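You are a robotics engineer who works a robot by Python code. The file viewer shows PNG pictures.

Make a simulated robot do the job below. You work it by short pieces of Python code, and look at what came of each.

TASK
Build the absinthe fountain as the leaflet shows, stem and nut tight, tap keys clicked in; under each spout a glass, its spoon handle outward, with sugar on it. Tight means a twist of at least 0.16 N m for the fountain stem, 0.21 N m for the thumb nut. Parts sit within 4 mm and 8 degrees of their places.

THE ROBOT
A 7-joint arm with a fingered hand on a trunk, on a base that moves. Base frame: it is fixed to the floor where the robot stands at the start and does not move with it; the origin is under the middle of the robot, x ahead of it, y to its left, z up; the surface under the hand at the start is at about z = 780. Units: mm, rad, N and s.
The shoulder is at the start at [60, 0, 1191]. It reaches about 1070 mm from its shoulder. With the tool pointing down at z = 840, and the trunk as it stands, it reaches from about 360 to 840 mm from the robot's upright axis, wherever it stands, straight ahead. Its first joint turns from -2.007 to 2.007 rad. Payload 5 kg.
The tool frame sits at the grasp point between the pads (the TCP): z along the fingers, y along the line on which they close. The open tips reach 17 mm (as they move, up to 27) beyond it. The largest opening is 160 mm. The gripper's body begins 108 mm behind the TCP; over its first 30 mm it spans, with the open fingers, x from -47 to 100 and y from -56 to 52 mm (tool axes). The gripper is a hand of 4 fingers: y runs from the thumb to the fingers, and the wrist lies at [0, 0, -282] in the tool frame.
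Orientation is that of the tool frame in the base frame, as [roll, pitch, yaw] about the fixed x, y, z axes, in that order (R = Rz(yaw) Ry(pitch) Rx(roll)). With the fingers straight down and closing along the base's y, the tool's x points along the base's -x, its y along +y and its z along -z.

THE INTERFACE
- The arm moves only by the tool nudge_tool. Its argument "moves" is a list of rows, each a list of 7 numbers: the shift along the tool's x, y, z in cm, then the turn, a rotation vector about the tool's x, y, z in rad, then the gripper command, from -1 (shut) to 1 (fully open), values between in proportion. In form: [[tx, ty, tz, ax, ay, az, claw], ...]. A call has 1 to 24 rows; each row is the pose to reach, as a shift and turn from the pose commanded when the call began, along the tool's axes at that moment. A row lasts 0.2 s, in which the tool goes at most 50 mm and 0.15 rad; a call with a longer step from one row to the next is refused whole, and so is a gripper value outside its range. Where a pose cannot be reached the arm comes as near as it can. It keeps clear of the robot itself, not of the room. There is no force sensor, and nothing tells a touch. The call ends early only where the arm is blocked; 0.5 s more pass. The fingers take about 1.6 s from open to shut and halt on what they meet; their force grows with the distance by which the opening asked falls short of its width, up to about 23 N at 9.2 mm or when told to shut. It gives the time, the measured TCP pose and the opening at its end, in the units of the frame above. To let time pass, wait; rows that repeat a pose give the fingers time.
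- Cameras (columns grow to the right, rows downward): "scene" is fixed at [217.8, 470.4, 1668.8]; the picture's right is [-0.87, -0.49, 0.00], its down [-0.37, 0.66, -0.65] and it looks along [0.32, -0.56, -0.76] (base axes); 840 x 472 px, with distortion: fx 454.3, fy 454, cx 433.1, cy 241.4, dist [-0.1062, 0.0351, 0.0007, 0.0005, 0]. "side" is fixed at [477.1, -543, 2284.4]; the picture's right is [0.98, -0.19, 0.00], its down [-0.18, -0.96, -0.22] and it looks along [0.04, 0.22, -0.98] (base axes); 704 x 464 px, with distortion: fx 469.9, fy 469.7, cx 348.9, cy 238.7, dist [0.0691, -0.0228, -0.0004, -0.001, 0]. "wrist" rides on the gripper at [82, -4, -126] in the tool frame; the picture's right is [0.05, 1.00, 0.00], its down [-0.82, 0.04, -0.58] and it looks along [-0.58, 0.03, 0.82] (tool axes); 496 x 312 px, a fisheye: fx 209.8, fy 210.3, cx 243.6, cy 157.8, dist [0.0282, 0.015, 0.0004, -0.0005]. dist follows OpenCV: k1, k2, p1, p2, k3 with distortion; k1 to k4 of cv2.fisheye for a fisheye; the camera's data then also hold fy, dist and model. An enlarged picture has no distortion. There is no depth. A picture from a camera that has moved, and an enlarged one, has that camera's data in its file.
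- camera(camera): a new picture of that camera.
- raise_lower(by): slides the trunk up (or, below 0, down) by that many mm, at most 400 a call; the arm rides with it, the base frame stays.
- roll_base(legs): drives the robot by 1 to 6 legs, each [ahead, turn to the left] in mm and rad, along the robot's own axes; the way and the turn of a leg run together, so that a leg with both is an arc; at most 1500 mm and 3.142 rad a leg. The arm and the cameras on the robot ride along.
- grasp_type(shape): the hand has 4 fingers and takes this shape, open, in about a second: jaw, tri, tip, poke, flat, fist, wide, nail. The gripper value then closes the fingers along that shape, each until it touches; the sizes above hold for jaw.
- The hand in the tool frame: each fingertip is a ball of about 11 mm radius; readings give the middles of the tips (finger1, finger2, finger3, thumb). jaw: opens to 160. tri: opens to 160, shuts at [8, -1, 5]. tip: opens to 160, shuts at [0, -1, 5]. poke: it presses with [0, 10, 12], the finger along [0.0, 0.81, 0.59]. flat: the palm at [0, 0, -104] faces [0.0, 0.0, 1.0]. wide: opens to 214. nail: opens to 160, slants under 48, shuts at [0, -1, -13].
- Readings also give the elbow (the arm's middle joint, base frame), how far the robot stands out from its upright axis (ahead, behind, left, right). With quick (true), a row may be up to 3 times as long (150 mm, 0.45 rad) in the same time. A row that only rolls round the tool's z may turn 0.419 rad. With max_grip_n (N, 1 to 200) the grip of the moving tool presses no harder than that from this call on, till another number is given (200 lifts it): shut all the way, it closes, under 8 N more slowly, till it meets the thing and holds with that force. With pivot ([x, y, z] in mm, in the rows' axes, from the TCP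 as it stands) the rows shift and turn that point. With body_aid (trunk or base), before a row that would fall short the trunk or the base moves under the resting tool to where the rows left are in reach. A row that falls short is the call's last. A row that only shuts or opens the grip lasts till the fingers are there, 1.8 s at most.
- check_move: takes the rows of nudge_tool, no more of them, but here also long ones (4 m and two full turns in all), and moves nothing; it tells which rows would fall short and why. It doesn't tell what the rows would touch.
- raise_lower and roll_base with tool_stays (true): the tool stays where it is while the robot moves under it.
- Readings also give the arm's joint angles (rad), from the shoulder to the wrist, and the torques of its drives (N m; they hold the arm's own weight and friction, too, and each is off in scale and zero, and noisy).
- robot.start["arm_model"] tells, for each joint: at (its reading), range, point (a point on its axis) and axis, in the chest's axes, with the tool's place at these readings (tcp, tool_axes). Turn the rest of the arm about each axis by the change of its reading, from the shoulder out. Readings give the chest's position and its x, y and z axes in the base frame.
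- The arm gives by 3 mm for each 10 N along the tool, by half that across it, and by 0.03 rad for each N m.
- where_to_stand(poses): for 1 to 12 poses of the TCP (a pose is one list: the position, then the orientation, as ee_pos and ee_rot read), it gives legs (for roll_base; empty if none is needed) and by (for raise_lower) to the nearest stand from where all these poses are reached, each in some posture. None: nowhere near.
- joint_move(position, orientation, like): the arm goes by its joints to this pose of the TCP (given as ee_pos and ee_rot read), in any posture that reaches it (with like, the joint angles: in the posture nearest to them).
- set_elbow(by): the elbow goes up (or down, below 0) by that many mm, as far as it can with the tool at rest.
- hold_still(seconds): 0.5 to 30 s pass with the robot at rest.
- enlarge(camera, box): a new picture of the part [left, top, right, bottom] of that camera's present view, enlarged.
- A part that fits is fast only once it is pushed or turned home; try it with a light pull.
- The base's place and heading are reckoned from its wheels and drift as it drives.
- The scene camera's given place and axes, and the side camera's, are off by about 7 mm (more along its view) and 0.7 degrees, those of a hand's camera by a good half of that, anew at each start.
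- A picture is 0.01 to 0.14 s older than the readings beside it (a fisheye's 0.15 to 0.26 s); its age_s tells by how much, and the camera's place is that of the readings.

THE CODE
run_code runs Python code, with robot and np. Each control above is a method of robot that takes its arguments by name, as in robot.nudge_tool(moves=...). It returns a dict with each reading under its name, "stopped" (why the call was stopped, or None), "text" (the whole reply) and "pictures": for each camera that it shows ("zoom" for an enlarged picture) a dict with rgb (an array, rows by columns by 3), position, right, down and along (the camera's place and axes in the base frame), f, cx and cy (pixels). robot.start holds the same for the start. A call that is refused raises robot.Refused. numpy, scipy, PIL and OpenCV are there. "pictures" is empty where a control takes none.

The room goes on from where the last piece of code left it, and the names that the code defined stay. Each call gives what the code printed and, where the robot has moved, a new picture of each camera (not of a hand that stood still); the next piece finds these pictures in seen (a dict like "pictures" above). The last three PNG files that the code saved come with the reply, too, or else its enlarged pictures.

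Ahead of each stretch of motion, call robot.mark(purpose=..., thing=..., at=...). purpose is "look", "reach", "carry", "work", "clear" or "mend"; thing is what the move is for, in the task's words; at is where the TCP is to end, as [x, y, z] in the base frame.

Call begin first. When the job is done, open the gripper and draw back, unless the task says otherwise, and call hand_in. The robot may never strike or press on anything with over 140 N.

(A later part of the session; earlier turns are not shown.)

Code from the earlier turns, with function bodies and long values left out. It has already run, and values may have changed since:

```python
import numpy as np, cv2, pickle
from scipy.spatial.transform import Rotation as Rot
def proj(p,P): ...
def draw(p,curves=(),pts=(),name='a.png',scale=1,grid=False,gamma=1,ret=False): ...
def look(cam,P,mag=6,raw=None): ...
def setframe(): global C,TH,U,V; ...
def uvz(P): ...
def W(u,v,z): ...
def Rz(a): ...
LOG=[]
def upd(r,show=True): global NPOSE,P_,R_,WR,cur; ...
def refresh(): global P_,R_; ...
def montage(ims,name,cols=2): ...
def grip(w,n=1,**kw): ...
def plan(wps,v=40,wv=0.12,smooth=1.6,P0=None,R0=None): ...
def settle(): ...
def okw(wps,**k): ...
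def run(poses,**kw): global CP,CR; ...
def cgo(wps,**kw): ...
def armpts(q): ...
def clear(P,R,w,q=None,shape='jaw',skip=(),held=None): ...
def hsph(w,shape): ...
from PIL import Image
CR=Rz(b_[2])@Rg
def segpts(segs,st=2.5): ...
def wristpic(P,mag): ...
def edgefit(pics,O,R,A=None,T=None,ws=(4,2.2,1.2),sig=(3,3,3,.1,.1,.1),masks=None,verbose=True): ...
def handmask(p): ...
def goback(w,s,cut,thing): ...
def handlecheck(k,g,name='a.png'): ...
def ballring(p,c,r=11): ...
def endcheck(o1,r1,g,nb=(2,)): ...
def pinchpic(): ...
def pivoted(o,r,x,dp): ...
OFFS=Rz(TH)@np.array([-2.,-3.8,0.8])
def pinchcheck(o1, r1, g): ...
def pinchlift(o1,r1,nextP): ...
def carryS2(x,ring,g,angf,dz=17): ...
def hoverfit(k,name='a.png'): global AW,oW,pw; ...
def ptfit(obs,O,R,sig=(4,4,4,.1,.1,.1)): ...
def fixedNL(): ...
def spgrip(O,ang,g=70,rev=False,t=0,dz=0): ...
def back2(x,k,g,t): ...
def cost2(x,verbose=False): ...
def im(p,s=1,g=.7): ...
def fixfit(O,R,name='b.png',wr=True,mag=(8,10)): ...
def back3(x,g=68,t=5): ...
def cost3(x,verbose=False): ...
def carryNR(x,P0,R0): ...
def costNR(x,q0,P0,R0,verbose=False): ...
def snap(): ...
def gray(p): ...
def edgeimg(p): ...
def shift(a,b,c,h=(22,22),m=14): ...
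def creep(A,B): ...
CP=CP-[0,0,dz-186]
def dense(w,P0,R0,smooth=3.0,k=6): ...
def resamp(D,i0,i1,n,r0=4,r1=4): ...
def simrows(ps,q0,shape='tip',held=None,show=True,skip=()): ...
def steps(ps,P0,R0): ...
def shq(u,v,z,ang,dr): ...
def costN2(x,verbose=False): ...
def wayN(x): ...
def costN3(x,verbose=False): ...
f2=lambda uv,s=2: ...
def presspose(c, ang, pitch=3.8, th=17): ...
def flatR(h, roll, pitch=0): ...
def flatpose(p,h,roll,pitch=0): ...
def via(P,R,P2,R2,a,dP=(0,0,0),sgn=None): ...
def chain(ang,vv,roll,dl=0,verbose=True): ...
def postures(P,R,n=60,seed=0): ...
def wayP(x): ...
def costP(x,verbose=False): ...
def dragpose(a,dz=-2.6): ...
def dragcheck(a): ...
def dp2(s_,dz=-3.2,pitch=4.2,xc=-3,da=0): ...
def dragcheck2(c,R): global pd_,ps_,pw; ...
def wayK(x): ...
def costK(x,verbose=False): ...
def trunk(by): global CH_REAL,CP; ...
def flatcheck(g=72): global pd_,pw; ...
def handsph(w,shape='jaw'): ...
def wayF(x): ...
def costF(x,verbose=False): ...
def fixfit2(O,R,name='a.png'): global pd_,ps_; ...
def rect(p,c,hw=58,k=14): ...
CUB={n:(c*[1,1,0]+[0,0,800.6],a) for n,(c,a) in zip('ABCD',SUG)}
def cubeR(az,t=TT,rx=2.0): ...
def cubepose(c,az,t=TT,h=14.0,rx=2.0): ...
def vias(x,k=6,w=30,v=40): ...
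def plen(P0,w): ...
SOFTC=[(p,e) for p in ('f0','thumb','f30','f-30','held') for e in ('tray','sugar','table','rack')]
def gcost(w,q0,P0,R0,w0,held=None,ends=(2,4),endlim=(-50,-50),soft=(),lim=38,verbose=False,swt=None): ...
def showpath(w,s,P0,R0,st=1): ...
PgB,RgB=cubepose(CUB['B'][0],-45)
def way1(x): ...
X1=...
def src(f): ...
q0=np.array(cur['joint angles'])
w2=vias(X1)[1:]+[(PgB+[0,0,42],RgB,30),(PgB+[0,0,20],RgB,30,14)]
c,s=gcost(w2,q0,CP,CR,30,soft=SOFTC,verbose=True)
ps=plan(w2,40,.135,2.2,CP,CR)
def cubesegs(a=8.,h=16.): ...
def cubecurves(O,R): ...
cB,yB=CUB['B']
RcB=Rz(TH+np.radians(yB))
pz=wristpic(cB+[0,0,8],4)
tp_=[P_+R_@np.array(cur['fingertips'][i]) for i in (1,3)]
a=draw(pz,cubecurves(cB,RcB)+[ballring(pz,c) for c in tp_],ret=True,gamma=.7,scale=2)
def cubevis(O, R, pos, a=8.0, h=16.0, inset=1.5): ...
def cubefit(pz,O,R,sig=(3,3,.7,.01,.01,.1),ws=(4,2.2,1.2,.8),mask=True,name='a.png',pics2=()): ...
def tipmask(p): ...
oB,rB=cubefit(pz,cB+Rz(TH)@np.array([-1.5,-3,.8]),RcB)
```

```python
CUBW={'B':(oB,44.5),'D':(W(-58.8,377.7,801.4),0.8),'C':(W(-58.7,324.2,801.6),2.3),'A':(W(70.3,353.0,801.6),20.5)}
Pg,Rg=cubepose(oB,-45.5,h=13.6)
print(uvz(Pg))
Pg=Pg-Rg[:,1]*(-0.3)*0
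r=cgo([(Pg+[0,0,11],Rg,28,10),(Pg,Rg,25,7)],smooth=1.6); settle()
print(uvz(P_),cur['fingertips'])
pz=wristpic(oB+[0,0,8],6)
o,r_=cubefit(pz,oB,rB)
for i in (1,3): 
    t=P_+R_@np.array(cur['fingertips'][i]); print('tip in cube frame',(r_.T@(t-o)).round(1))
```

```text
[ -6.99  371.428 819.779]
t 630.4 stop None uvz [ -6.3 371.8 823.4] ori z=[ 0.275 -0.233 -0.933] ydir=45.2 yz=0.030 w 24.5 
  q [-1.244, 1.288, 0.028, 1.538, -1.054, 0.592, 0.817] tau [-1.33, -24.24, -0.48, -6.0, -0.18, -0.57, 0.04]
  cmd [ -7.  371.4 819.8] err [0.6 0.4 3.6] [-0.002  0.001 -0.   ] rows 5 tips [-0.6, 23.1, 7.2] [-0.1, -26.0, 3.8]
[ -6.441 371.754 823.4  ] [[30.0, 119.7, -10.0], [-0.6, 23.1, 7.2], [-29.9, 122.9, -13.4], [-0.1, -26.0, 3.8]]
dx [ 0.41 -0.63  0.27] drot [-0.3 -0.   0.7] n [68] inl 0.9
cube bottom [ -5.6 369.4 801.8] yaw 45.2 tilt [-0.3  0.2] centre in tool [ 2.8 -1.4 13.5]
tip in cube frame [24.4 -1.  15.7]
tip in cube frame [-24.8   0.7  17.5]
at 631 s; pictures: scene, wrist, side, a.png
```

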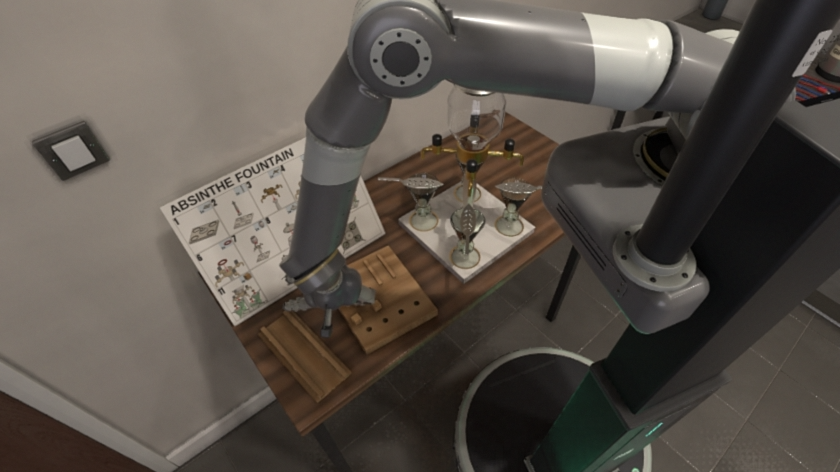

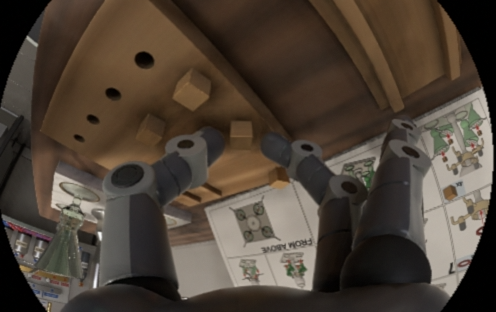

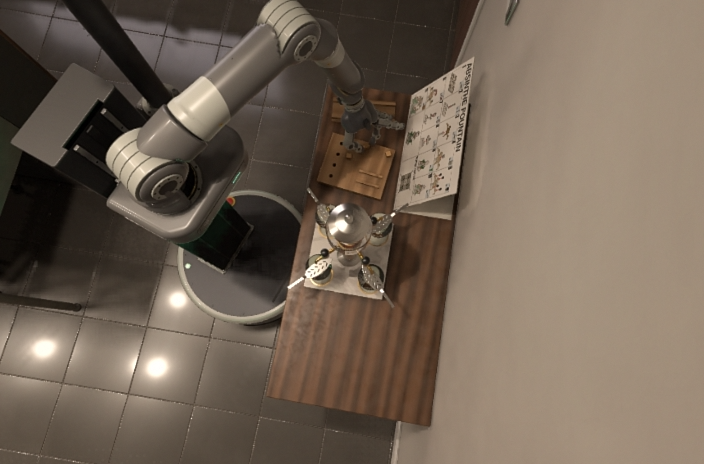

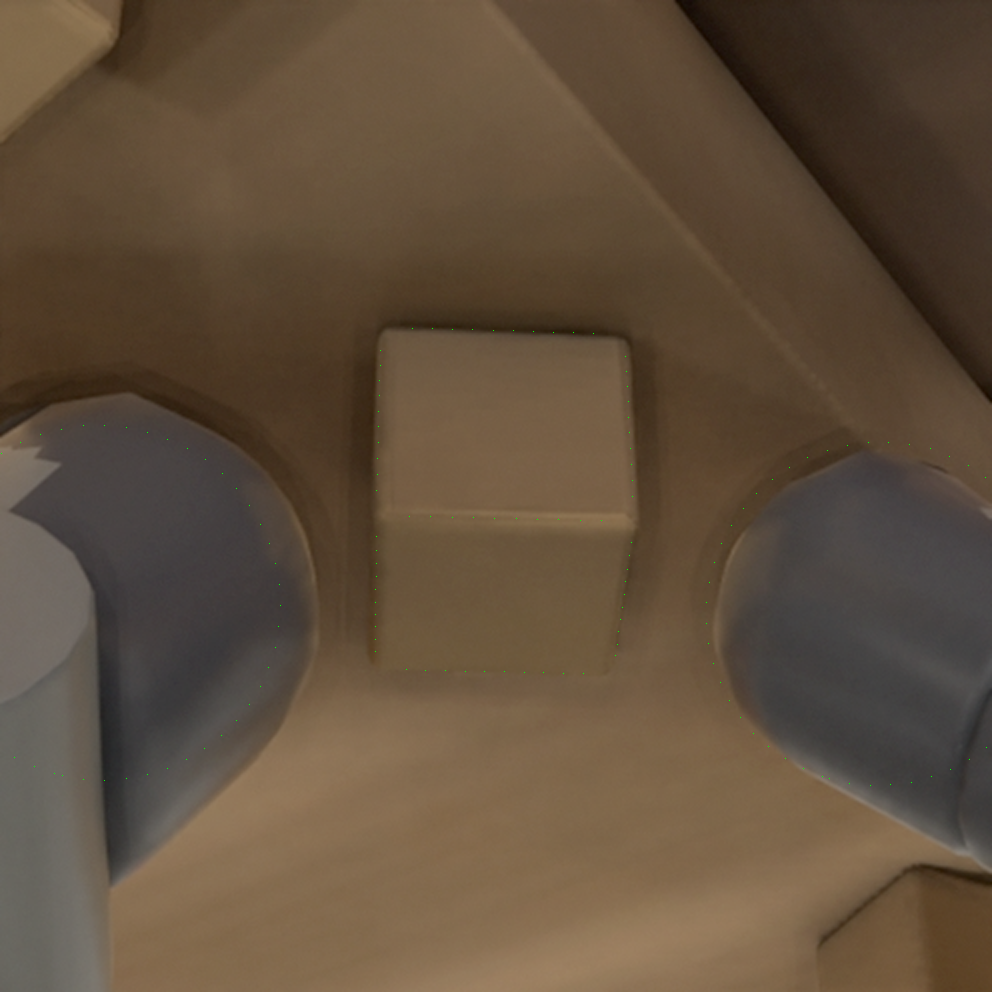

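```python
p1=look('scene',P_+R_@[0,50,0],6); p2=look('side',P_+R_@[0,50,0],6)
tp_=[P_+R_@np.array(t) for t in cur['fingertips']]
print([uvz(t).round(1) for t in tp_])
montage([draw(p,[ballring(p,c) for c in tp_],ret=True,gamma=.6,scale=2) for p in (p1,p2)],'m.png',1)
print(clear(P_,R_,24.5,np.array(cur['joint angles']),'tip'))
for l in LOG[-8:]: print(l['time_s'],l['joint torques'],l['fingertips'],l['width'])
```

```text
[array([ 55.4, 479. , 825.2]), array([ 12.2, 386.1, 817.5]), array([ 96. , 442.3, 850. ]), array([-23.6, 352.3, 819.2])]
{('thumb', 'table'): np.float64(22.550984343773166), ('f30', 'table'): np.float64(32.721618996059306), ('f0', 'table'): np.float64(23.040123059731968), ('f-30', 'table'): np.float64(54.306622313233106), ('thumb', 'tray'): np.float64(1.550984343773166), ('f0', 'tray'): np.float64(2.040123059731968), ('f-30', 'tray'): np.float64(44.681778824503326), ('thumb', 'sugar'): np.float64(-14.449015656226834), ('f0', 'sugar'): np.float64(-12.61320584994229), ('f-30', 'sugar'): np.float64(50.408788229277576), ('f30', 'rack'): np.float64(6.721618996059306), ('f0', 'rack'): np.float64(38.02682534251433), ('f-30', 'rack'): np.float64(38.980030972745084), ('f-30', 'leaflet'): np.float64(37.08208211059326)}
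615.0 [-1.6, -21.82, 0.1, 1.34, -0.51, -1.72, 0.01] [[29.6, 124.7, -14.0], [0.0, 24.6, 5.6], [-30.3, 119.8, -10.6], [0.5, -27.3, 3.9]] 29.9
616.5 [-2.54, -22.11, -0.76, -0.29, -0.31, -1.71, -0.09] [[29.4, 125.0, -14.1], [0.0, 24.6, 5.6], [-29.7, 121.6, -13.5], [0.1, -27.5, 4.4]] 30.6
618.1 [-1.76, -23.24, -0.35, 0.63, -0.32, -1.6, -0.06] [[29.4, 125.0, -14.1], [0.0, 24.6, 5.6], [-30.4, 121.4, -12.5], [0.1, -27.5, 4.4]] 30.6
622.7 [-1.99, -21.02, -3.39, -11.32, 0.04, -0.58, 0.01] [[29.4, 125.0, -14.1], [0.0, 24.6, 5.6], [-30.4, 121.4, -12.5], [0.1, -27.5, 4.4]] 30.7
628.4 [-2.15, -29.06, -2.15, -6.89, -0.5, 0.21, 0.0] [[29.4, 125.0, -14.1], [0.0, 24.6, 5.6], [-30.4, 121.4, -12.5], [0.1, -27.5, 4.4]] 30.7
628.9 [-1.73, -28.73, -2.21, -7.02, -0.41, 0.29, 0.01] [[29.4, 125.0, -14.1], [0.0, 24.6, 5.6], [-30.4, 121.4, -12.5], [0.1, -27.5, 4.4]] 30.7
630.4 [-1.33, -24.24, -0.48, -6.0, -0.18, -0.57, 0.04] [[30.0, 117.4, -8.1], [-0.6, 23.1, 7.2], [-30.2, 125.2, -14.5], [-0.1, -26.0, 3.8]] 24.5
630.9 [-1.89, -24.94, -1.01, -6.51, -0.21, -0.6, -0.01] [[30.0, 119.7, -10.0], [-0.6, 23.1, 7.2], [-29.9, 122.9, -13.4], [-0.1, -26.0, 3.8]] 24.4
at 631 s; pictures: m.png
```

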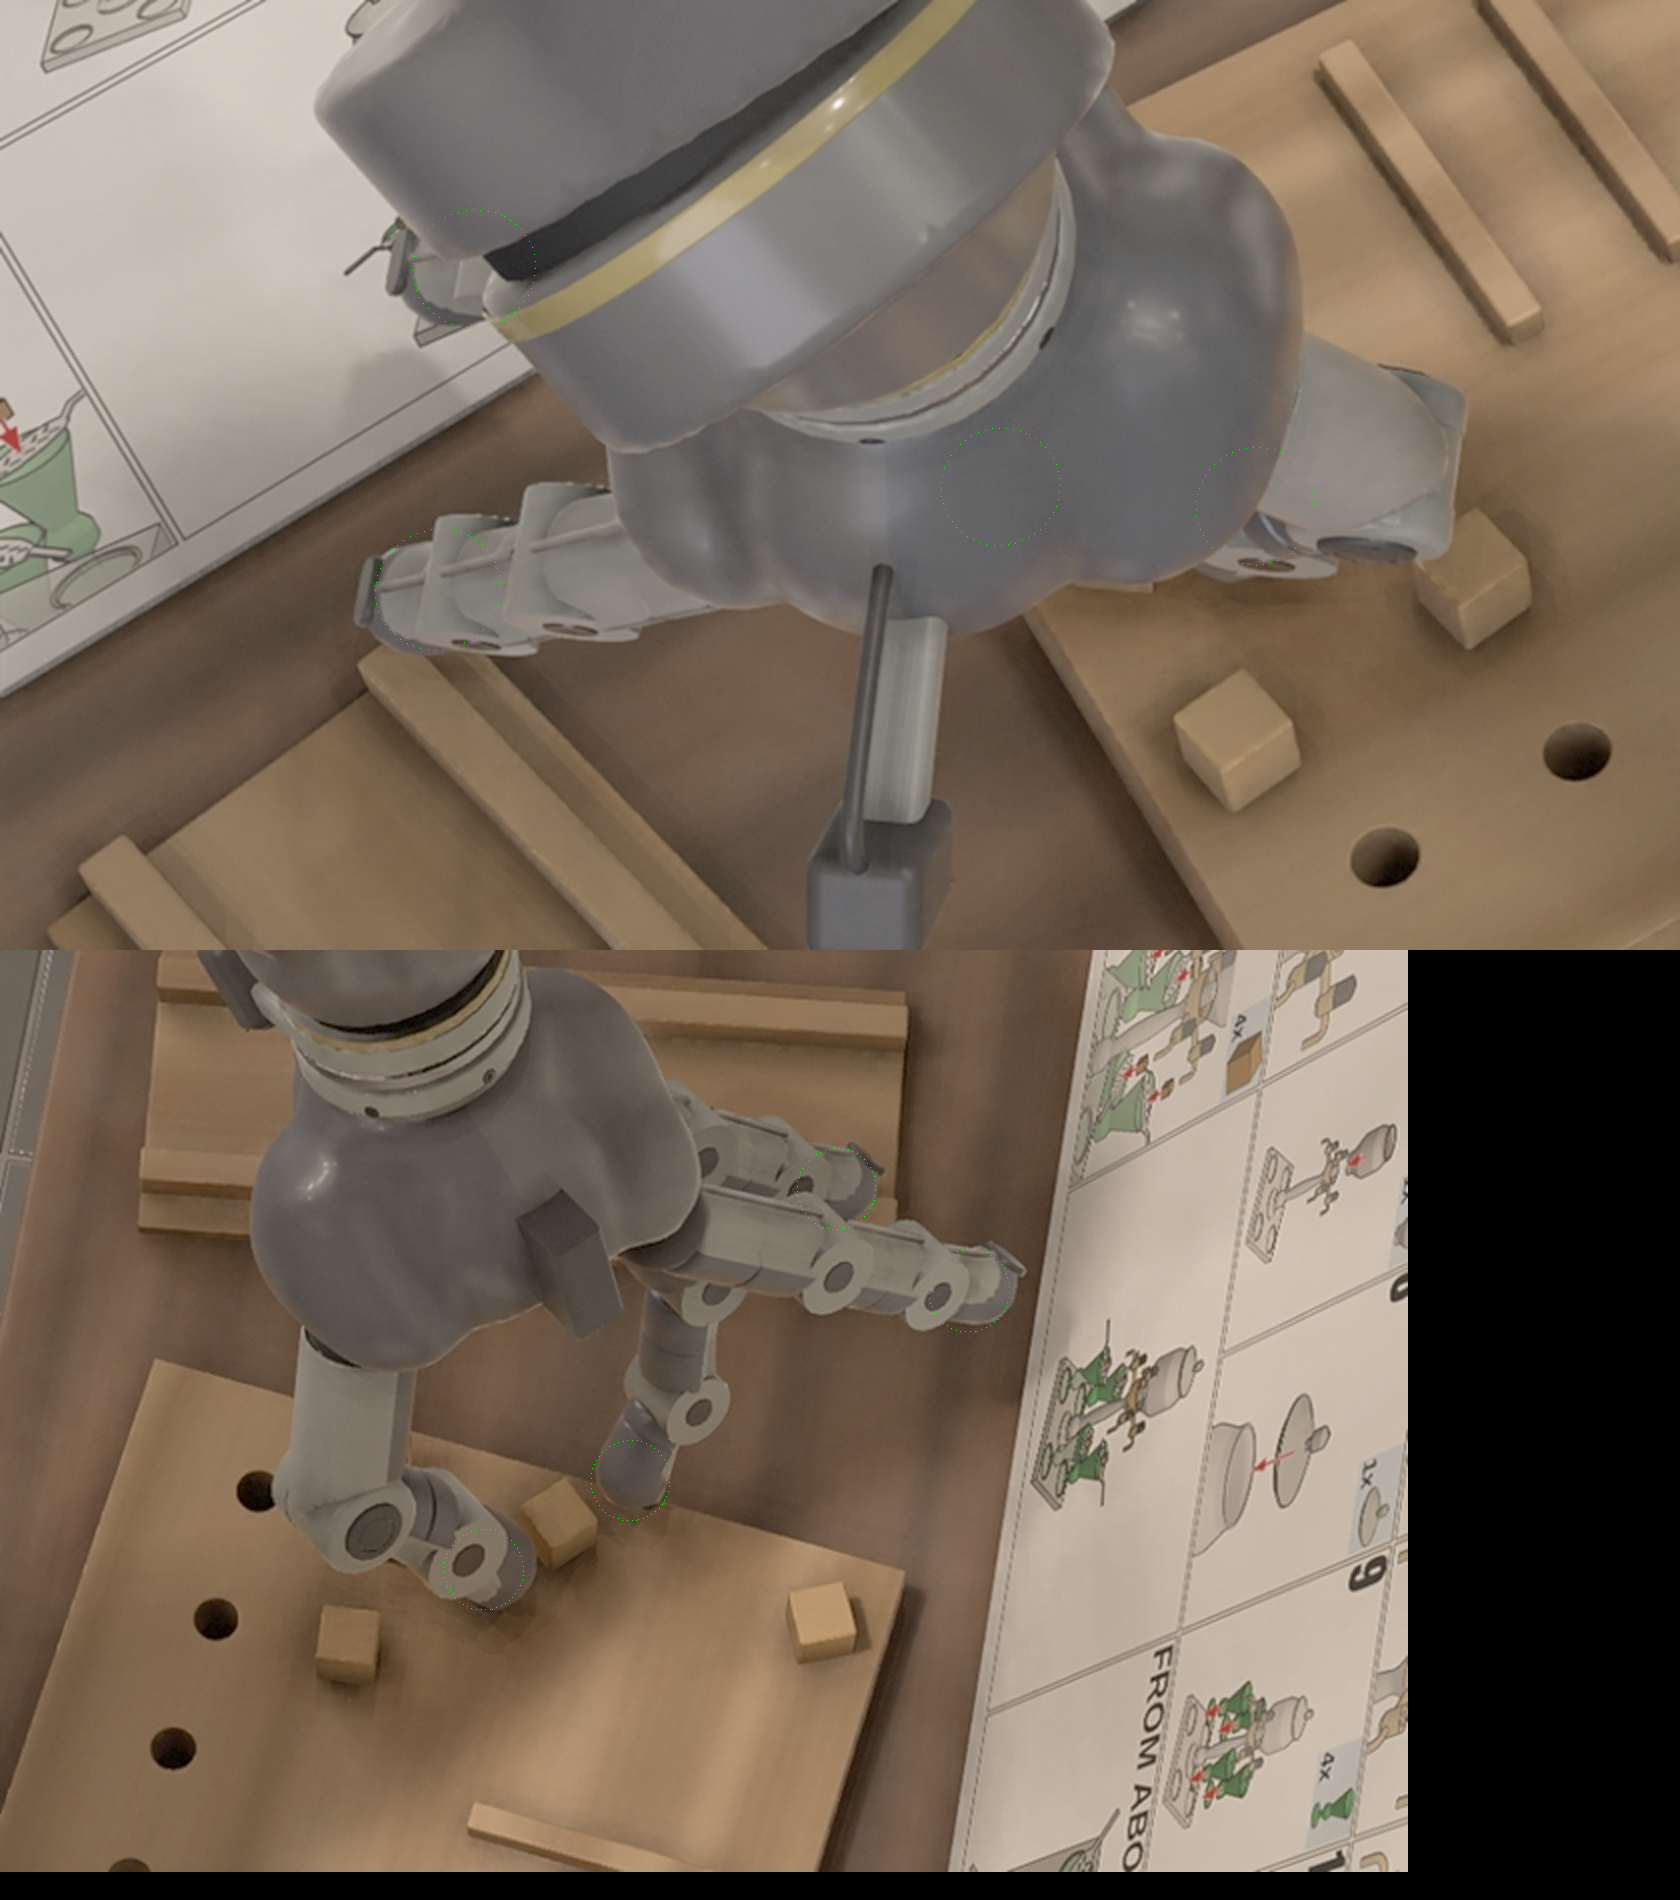

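```python
Z=np.array([uvz(np.array(l['ee_pos'],float)) for l in LOG]); TQ=np.array([l['joint torques'] for l in LOG])
for i in range(1,len(LOG)):
    d=Z[i]-Z[i-1]
    if 3<np.linalg.norm(d)<25 and d[2]<-3 and LOG[i]['time_s']>300: print(LOG[i]['time_s'],Z[i].round(0),d.round(1),(TQ[i]-TQ[i-1])[[1,3]].round(1),TQ[i][[1,3]])
```

```text
317.2 [   5.   -7. 1172.] [  2.2   2.  -18.8] [-0.   0.4] [ -9.77 -11.7 ]
319.0 [   2.   -8. 1164.] [-2.5 -0.9 -8.9] [0.2 1.3] [ -9.45 -11.5 ]
320.7 [   4.   -7. 1154.] [ 1.8  0.7 -9.4] [0.8 1.9] [-9.58 -9.91]
340.0 [   3.  -11. 1245.] [ -3.5   3.5 -17.8] [1.  0.3] [ -8.82 -11.71]
358.1 [-77. -89. 903.] [ 0.9  2.4 -9.3] [-0.4  0.3] [-17.96  -2.08]
373.8 [ 79. -93. 902.] [ 3.3 -2.4 -9.8] [-1.  -1.5] [-22.65  -4.09]
389.8 [ 84.  65. 900.] [ -0.4  -0.3 -10.7] [ 0.6 -0.7] [-26.52  -5.  ]
413.5 [-77.  75. 899.] [  0.4  -0.  -13.3] [0.8 1.4] [-19.49  -3.93]
418.6 [-78.  74. 895.] [-0.2 -0.5 -3.7] [1.3 0.7] [-18.11  -3.77]
448.0 [ 128. -139.  943.] [  3.2   1.4 -17.9] [-0.8  0.1] [-25.14 -11.1 ]
506.2 [-118.  117.  943.] [  1.   -0.5 -15.1] [0.  0.7] [-11.27  -7.92]
528.2 [139. 117. 940.] [  3.4   3.  -20.8] [-0.7  0.5] [-27.52 -10.22]
575.8 [  42. -267.  815.] [-1.3  1.3 -8.8] [0.4 0.7] [-25.25  -3.56]
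613.0 [-129. -136.  940.] [ -0.1   1.7 -11.4] [ 0.1 -0. ] [-22.12   0.95]
630.4 [  2. 363. 823.] [ -1.3  -2.5 -16.9] [4.5 1. ] [-24.24  -6.  ]
at 631 s; pictures: none, as the robot has not moved
```

```python
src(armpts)
def regr(q):
    P,R,pts,axs=armpts(np.array(q,float))
    pts=np.array(pts); axs=np.array(axs)
    L=np.vstack([pts[3],pts[5],P,P+100*R[:,0],P+100*R[:,1],pts[3]+100*np.cross(axs[3],axs[2]),pts[3]+100*np.cross(axs[3],axs[4])])
    return np.array([[np.cross(l-pts[j],[0,0,1.])@axs[j]/1000 for l in L] for j in (1,3)])
Xs=np.array([regr(l['joint angles']) for l in LOG])
for jj,j in enumerate((1,3)):
    A_=np.c_[Xs[:,jj],np.ones(len(LOG))]; b=TQ[:,j]; wt=np.ones(len(b))
    for it in range(20):
        co=np.linalg.lstsq(A_*wt[:,None],b*wt,rcond=None)[0]; e=b-A_@co; wt=1/np.sqrt(1+(e/1.5)**2)
    print('joint',j+1,'pct',np.percentile(e,[2,10,25,50,75,90,98]).round(1)); print(e[-40:].round(1)); print('lever',Xs[-1,jj,2])
```

```text
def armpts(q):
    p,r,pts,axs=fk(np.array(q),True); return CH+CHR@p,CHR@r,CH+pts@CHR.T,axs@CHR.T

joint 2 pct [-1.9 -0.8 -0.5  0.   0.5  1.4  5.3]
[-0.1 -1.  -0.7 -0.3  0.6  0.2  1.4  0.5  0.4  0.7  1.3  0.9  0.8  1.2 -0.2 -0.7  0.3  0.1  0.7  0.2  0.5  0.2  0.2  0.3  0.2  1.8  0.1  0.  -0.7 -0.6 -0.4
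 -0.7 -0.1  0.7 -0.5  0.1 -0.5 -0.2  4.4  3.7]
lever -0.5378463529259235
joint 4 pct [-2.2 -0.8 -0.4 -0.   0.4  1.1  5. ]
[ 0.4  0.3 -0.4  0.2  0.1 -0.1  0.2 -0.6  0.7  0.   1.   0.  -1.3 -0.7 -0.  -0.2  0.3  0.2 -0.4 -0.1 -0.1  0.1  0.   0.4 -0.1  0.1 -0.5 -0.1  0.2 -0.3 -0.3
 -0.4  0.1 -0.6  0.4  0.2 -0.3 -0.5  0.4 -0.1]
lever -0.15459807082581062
at 631 s; pictures: none, as the robot has not moved
```

```python
for i,l in enumerate(LOG):
    if l.get('shape')=='nail' or (560<l['time_s']<600):
        P=np.array(l['ee_pos'],float); R=Rot.from_euler('xyz',l['ee_rot']).as_matrix()
        A_=np.r_[Xs[i,0],1]
        print(i,l['time_s'],l['shape'],uvz(P).round(0),'tilt %.0f'%np.degrees(np.arccos(-R[2,2])),l['width'],l['fingertips'][1],l['fingertips'][3],'z',[(P+R@np.array(l['fingertips'][k]))[2].round(1) for k in (1,3)],l['joint torques'][1])
import os,glob
fs=sorted(glob.glob('*.png'),key=os.path.getmtime); print(len(fs),fs[-10:],os.getcwd())
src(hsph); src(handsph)
```

```text
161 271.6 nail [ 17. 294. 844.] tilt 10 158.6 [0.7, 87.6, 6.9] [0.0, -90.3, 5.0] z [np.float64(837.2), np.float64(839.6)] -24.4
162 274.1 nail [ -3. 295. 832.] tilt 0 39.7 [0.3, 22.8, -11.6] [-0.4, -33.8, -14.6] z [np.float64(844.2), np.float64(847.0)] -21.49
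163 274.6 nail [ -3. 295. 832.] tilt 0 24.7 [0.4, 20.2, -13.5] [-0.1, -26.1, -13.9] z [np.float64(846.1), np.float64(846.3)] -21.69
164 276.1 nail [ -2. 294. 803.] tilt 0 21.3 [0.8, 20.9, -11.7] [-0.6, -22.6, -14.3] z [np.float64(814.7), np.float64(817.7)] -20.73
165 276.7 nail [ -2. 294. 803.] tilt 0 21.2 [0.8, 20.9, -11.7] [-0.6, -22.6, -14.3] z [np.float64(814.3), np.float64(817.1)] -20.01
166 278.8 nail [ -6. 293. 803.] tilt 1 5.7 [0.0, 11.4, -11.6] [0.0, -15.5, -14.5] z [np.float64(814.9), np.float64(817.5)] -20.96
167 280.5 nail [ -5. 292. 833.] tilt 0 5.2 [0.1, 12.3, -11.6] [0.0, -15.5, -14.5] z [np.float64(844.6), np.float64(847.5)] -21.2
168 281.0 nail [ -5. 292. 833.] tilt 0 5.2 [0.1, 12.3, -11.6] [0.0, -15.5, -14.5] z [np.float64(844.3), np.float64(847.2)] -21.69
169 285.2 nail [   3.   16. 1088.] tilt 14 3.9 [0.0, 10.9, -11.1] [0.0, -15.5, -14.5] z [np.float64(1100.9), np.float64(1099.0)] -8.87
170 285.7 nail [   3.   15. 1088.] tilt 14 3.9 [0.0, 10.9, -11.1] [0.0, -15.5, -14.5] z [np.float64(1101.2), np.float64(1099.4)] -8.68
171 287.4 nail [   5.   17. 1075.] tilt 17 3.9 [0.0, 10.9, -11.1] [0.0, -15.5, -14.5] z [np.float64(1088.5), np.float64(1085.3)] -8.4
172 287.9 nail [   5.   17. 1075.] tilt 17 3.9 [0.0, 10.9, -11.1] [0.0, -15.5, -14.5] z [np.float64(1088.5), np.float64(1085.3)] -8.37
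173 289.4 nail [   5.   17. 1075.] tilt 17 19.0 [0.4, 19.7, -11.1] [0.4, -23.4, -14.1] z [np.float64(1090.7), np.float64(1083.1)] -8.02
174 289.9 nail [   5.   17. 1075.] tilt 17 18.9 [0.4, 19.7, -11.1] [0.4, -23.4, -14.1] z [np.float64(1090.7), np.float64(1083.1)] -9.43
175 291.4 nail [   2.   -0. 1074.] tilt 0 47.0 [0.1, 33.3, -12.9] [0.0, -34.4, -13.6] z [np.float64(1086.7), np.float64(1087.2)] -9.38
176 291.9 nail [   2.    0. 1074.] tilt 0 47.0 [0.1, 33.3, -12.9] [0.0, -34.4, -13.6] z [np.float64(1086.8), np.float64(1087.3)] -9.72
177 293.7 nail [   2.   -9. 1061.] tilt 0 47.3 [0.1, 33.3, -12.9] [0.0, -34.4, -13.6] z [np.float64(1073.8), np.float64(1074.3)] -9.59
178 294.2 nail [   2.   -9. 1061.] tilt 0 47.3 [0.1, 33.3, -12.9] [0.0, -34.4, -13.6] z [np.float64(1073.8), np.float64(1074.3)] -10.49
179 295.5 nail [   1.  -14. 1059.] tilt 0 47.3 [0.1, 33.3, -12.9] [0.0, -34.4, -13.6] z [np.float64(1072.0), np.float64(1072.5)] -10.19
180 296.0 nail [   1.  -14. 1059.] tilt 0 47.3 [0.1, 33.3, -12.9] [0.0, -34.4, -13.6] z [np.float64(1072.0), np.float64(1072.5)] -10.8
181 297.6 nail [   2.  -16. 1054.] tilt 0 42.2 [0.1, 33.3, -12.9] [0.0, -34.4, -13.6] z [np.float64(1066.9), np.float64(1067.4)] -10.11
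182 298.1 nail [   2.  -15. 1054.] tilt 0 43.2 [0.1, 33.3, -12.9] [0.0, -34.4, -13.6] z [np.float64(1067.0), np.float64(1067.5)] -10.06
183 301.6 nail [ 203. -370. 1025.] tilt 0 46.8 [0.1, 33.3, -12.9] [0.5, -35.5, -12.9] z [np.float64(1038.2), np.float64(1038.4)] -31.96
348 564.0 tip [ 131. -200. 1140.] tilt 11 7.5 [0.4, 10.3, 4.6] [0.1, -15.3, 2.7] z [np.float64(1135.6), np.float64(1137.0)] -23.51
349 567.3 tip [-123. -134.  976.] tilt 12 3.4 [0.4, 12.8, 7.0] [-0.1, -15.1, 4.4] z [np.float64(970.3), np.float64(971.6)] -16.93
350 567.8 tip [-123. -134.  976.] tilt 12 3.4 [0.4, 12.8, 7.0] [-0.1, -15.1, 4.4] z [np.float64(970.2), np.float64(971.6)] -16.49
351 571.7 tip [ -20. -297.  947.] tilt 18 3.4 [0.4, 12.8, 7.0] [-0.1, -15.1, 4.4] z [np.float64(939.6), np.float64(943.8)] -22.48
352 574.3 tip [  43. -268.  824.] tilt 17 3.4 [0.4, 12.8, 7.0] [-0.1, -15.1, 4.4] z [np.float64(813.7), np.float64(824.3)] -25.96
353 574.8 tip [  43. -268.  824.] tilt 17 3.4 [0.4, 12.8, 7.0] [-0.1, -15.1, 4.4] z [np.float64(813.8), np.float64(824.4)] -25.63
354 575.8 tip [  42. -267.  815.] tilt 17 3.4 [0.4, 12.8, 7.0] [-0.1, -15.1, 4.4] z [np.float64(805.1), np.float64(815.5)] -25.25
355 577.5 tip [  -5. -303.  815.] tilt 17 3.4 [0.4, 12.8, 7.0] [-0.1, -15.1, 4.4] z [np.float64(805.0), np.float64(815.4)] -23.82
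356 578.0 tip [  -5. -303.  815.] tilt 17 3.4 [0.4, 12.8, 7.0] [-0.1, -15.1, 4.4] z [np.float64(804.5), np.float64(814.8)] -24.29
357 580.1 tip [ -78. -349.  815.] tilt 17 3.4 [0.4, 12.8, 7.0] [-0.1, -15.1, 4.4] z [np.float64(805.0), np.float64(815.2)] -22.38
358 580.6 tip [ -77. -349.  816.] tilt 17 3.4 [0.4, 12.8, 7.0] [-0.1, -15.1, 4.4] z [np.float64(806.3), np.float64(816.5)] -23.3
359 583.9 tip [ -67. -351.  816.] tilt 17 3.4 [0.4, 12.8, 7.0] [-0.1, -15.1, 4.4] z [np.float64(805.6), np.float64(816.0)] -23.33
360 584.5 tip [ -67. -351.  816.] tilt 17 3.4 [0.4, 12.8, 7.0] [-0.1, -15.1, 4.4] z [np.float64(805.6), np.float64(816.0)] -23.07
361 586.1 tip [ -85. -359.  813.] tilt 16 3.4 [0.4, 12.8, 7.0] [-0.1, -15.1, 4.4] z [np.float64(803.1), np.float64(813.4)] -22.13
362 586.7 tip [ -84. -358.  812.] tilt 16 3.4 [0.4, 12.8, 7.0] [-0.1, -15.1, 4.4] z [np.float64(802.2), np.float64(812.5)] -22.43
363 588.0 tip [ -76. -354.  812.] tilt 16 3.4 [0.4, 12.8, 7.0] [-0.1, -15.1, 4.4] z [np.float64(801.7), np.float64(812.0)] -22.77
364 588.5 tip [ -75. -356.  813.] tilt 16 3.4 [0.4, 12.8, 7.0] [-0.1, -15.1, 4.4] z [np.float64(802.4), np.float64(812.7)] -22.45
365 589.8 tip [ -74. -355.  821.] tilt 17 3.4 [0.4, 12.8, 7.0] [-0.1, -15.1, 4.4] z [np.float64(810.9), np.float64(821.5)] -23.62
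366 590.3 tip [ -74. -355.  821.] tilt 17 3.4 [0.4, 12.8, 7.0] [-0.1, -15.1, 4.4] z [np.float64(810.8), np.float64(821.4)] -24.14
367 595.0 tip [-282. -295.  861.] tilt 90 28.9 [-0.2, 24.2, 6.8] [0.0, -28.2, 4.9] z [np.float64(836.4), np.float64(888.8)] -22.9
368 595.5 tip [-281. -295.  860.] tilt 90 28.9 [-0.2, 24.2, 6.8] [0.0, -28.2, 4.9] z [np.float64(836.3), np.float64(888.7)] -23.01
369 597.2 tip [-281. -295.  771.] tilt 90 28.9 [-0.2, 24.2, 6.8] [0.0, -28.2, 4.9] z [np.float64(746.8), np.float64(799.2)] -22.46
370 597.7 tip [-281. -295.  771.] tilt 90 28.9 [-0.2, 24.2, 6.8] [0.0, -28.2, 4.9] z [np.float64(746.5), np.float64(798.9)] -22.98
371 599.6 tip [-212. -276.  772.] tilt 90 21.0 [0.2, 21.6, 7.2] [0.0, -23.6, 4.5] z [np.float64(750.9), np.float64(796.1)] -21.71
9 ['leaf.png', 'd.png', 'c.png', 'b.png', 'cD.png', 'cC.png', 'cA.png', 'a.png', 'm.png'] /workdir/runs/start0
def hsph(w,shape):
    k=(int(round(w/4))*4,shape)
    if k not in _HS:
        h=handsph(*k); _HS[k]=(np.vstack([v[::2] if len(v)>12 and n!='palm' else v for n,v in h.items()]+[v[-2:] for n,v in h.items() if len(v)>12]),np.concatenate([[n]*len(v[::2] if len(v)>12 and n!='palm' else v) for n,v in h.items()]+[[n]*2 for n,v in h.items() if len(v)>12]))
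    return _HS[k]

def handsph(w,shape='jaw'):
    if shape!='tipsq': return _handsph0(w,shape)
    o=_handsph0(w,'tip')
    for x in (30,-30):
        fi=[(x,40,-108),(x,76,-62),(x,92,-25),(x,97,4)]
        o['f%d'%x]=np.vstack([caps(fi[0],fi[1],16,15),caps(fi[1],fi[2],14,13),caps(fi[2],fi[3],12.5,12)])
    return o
at 631 s; pictures: none, as the robot has not moved
```

```python
pS=look('side',o+[0,0,10],14); pW=wristpic(o+[0,0,10],4.5)
A,T=segpts(cubevis(o,r_,pS['position']),1.2)
tf,tt_=[P_+R_@np.array(cur['fingertips'][i]) for i in (1,3)]
a=draw(pS,[o+A@r_.T,ballring(pS,tf,11),ballring(pS,tt_,13)],ret=True,gamma=.6,scale=2.5)
Image.fromarray(np.array(a)).save('a.png')
A2,T2=segpts(cubevis(o,r_,pW['position']),1.2)
b=draw(pW,[o+A2@r_.T,ballring(pW,tf,11),ballring(pW,tt_,13)],ret=True,gamma=.6,scale=3)
Image.fromarray(np.array(b)).save('b.png')
o2,r2=edgefit([pW],o,r_,A2,T2,ws=(2,1,.7),sig=(5,5,5,.01,.01,.1)); print('free depth',uvz(o2))
print(pS['f'],np.linalg.norm(pS['position']-o),pS['rgb'].shape)
```

```text
dx [0.02 1.21 1.48] drot [0.2 0.  0.4] n [69] inl 0.99
free depth [ -6.434 370.272 803.231]
6414.2 1617.4861182362888 (461, 704, 3)
at 631 s; pictures: a.png, b.png
```

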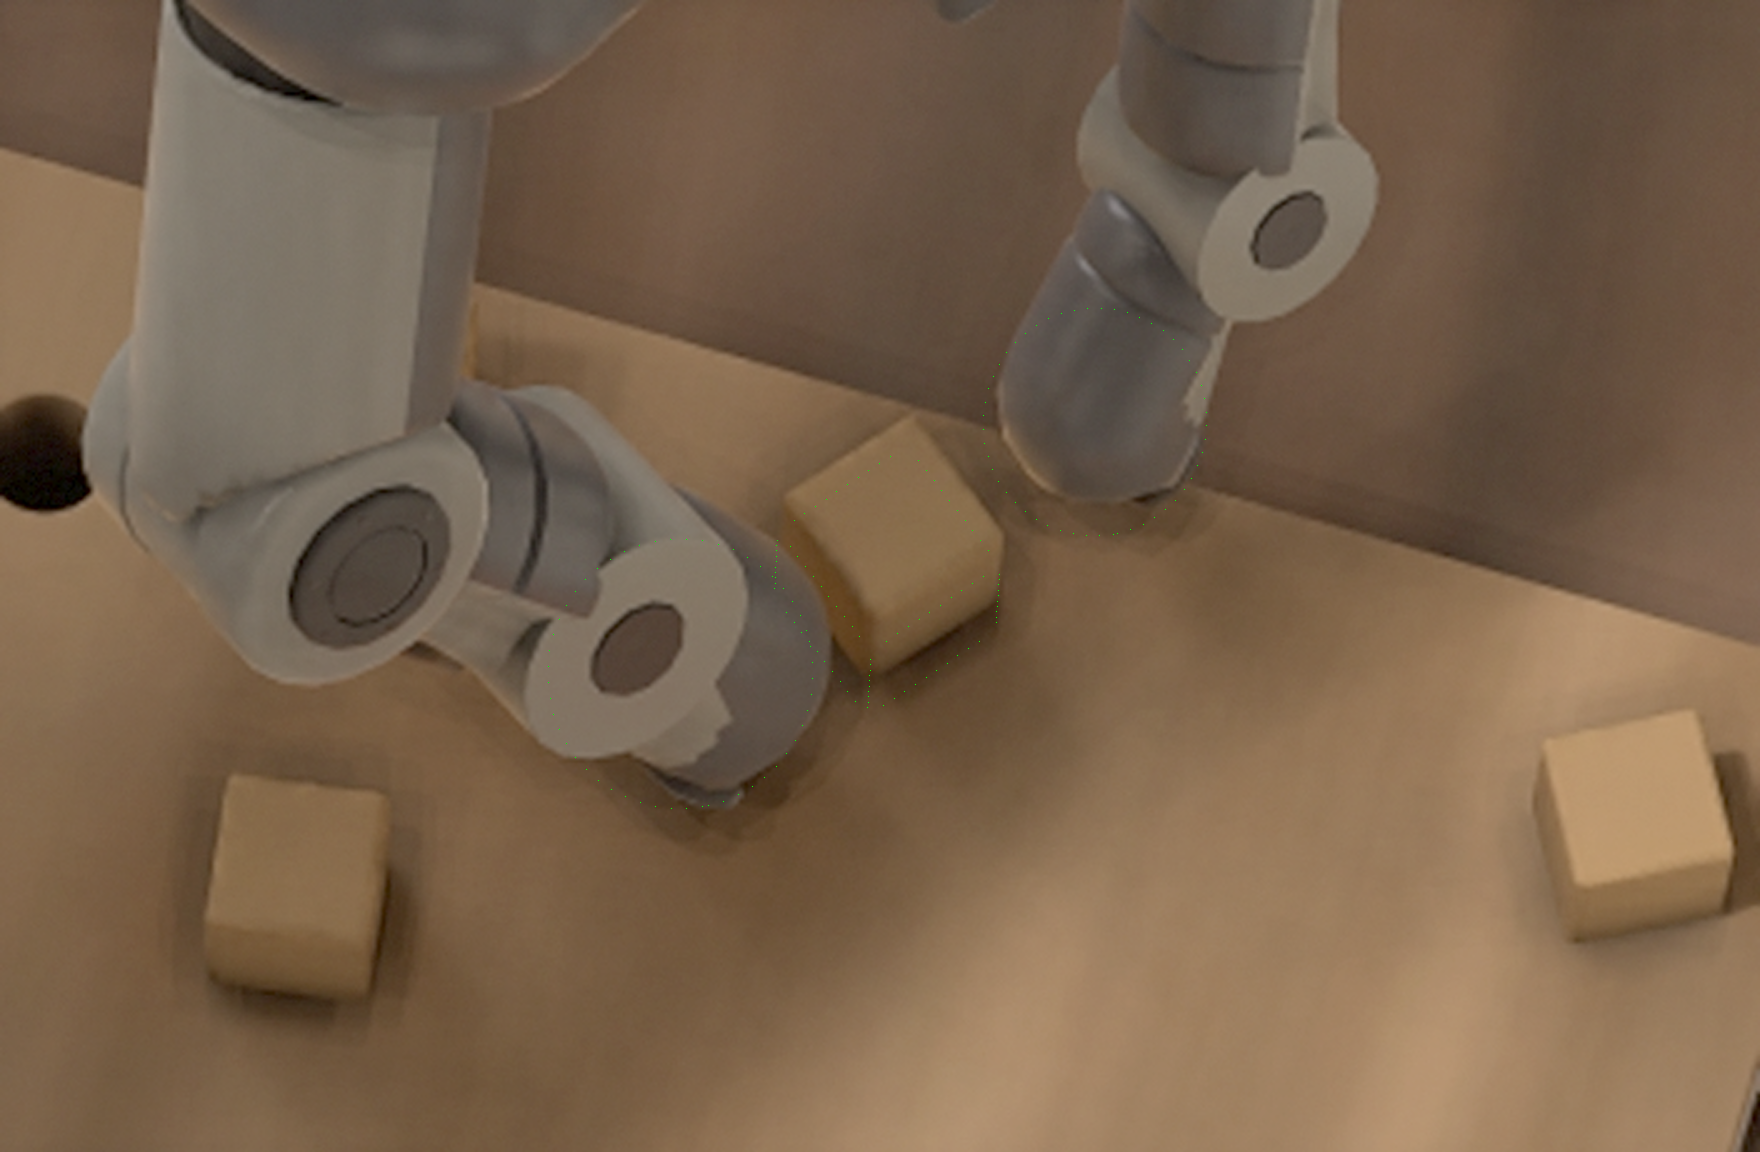

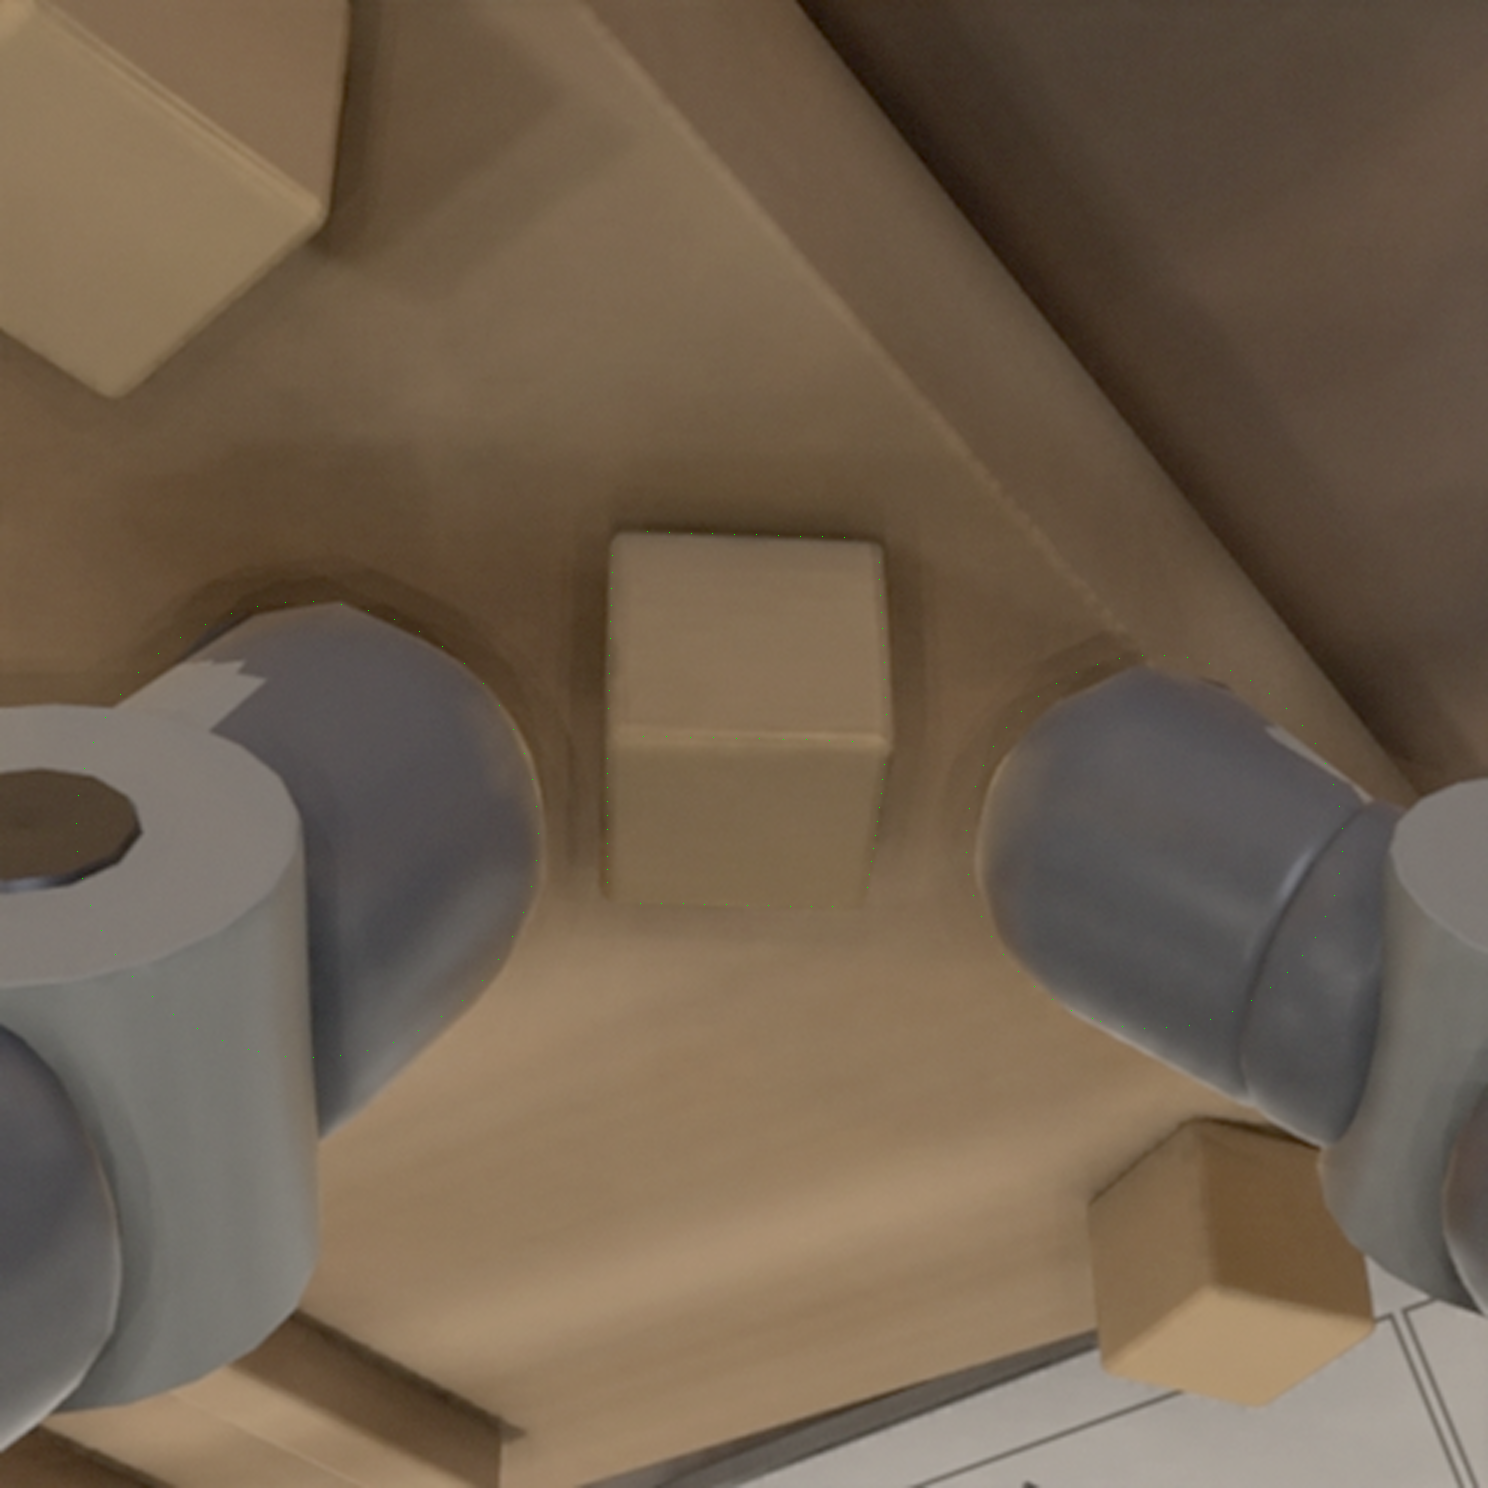

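```python
r=grip(13,max_grip_n=6)
print(cur['fingertips'],cur['width'])
pz=wristpic(o+[0,0,10],6)
o3,r3=cubefit(pz,o+[0,0,1]+r_[:,1]*.8,r_,sig=(2,2,1,.05,.05,.1))
for i in (1,3): 
    t=P_+R_@np.array(cur['fingertips'][i]); print('tip in cube frame',(r3.T@(t-o3)).round(1))
```

```text
t 632.2 stop None uvz [ -7.2 371.1 822.3] ori z=[ 0.274 -0.235 -0.933] ydir=45.2 yz=0.028 w 16.1 
  q [-1.244, 1.29, 0.028, 1.539, -1.054, 0.592, 0.817] tau [-1.81, -26.16, -1.37, -7.94, -0.5, -0.98, 0.06]
  cmd [ -6.8 371.5 820.7] err [-0.3 -0.4  1.6] [-0.004  0.002  0.001] rows 1 tips [0.3, 14.0, 5.1] [-0.4, -22.0, 4.6]
[[29.8, 107.5, -1.5], [0.3, 14.0, 5.1], [-30.3, 108.7, -2.1], [-0.4, -22.0, 4.6]] 16.1
dx [-1.98  1.09  0.04] drot [ 0.7 -0.9  1.1] n [47] inl 0.98
cube bottom [ -8.3 369.3 802.8] yaw 46.4 tilt [-0.4 -1. ] centre in tool [ 3.6 -2.5 10.9]
tip in cube frame [16.5 -1.3 14.8]
tip in cube frame [-19.6  -1.1  15.1]
at 632 s; pictures: scene, wrist, side, a.png
```

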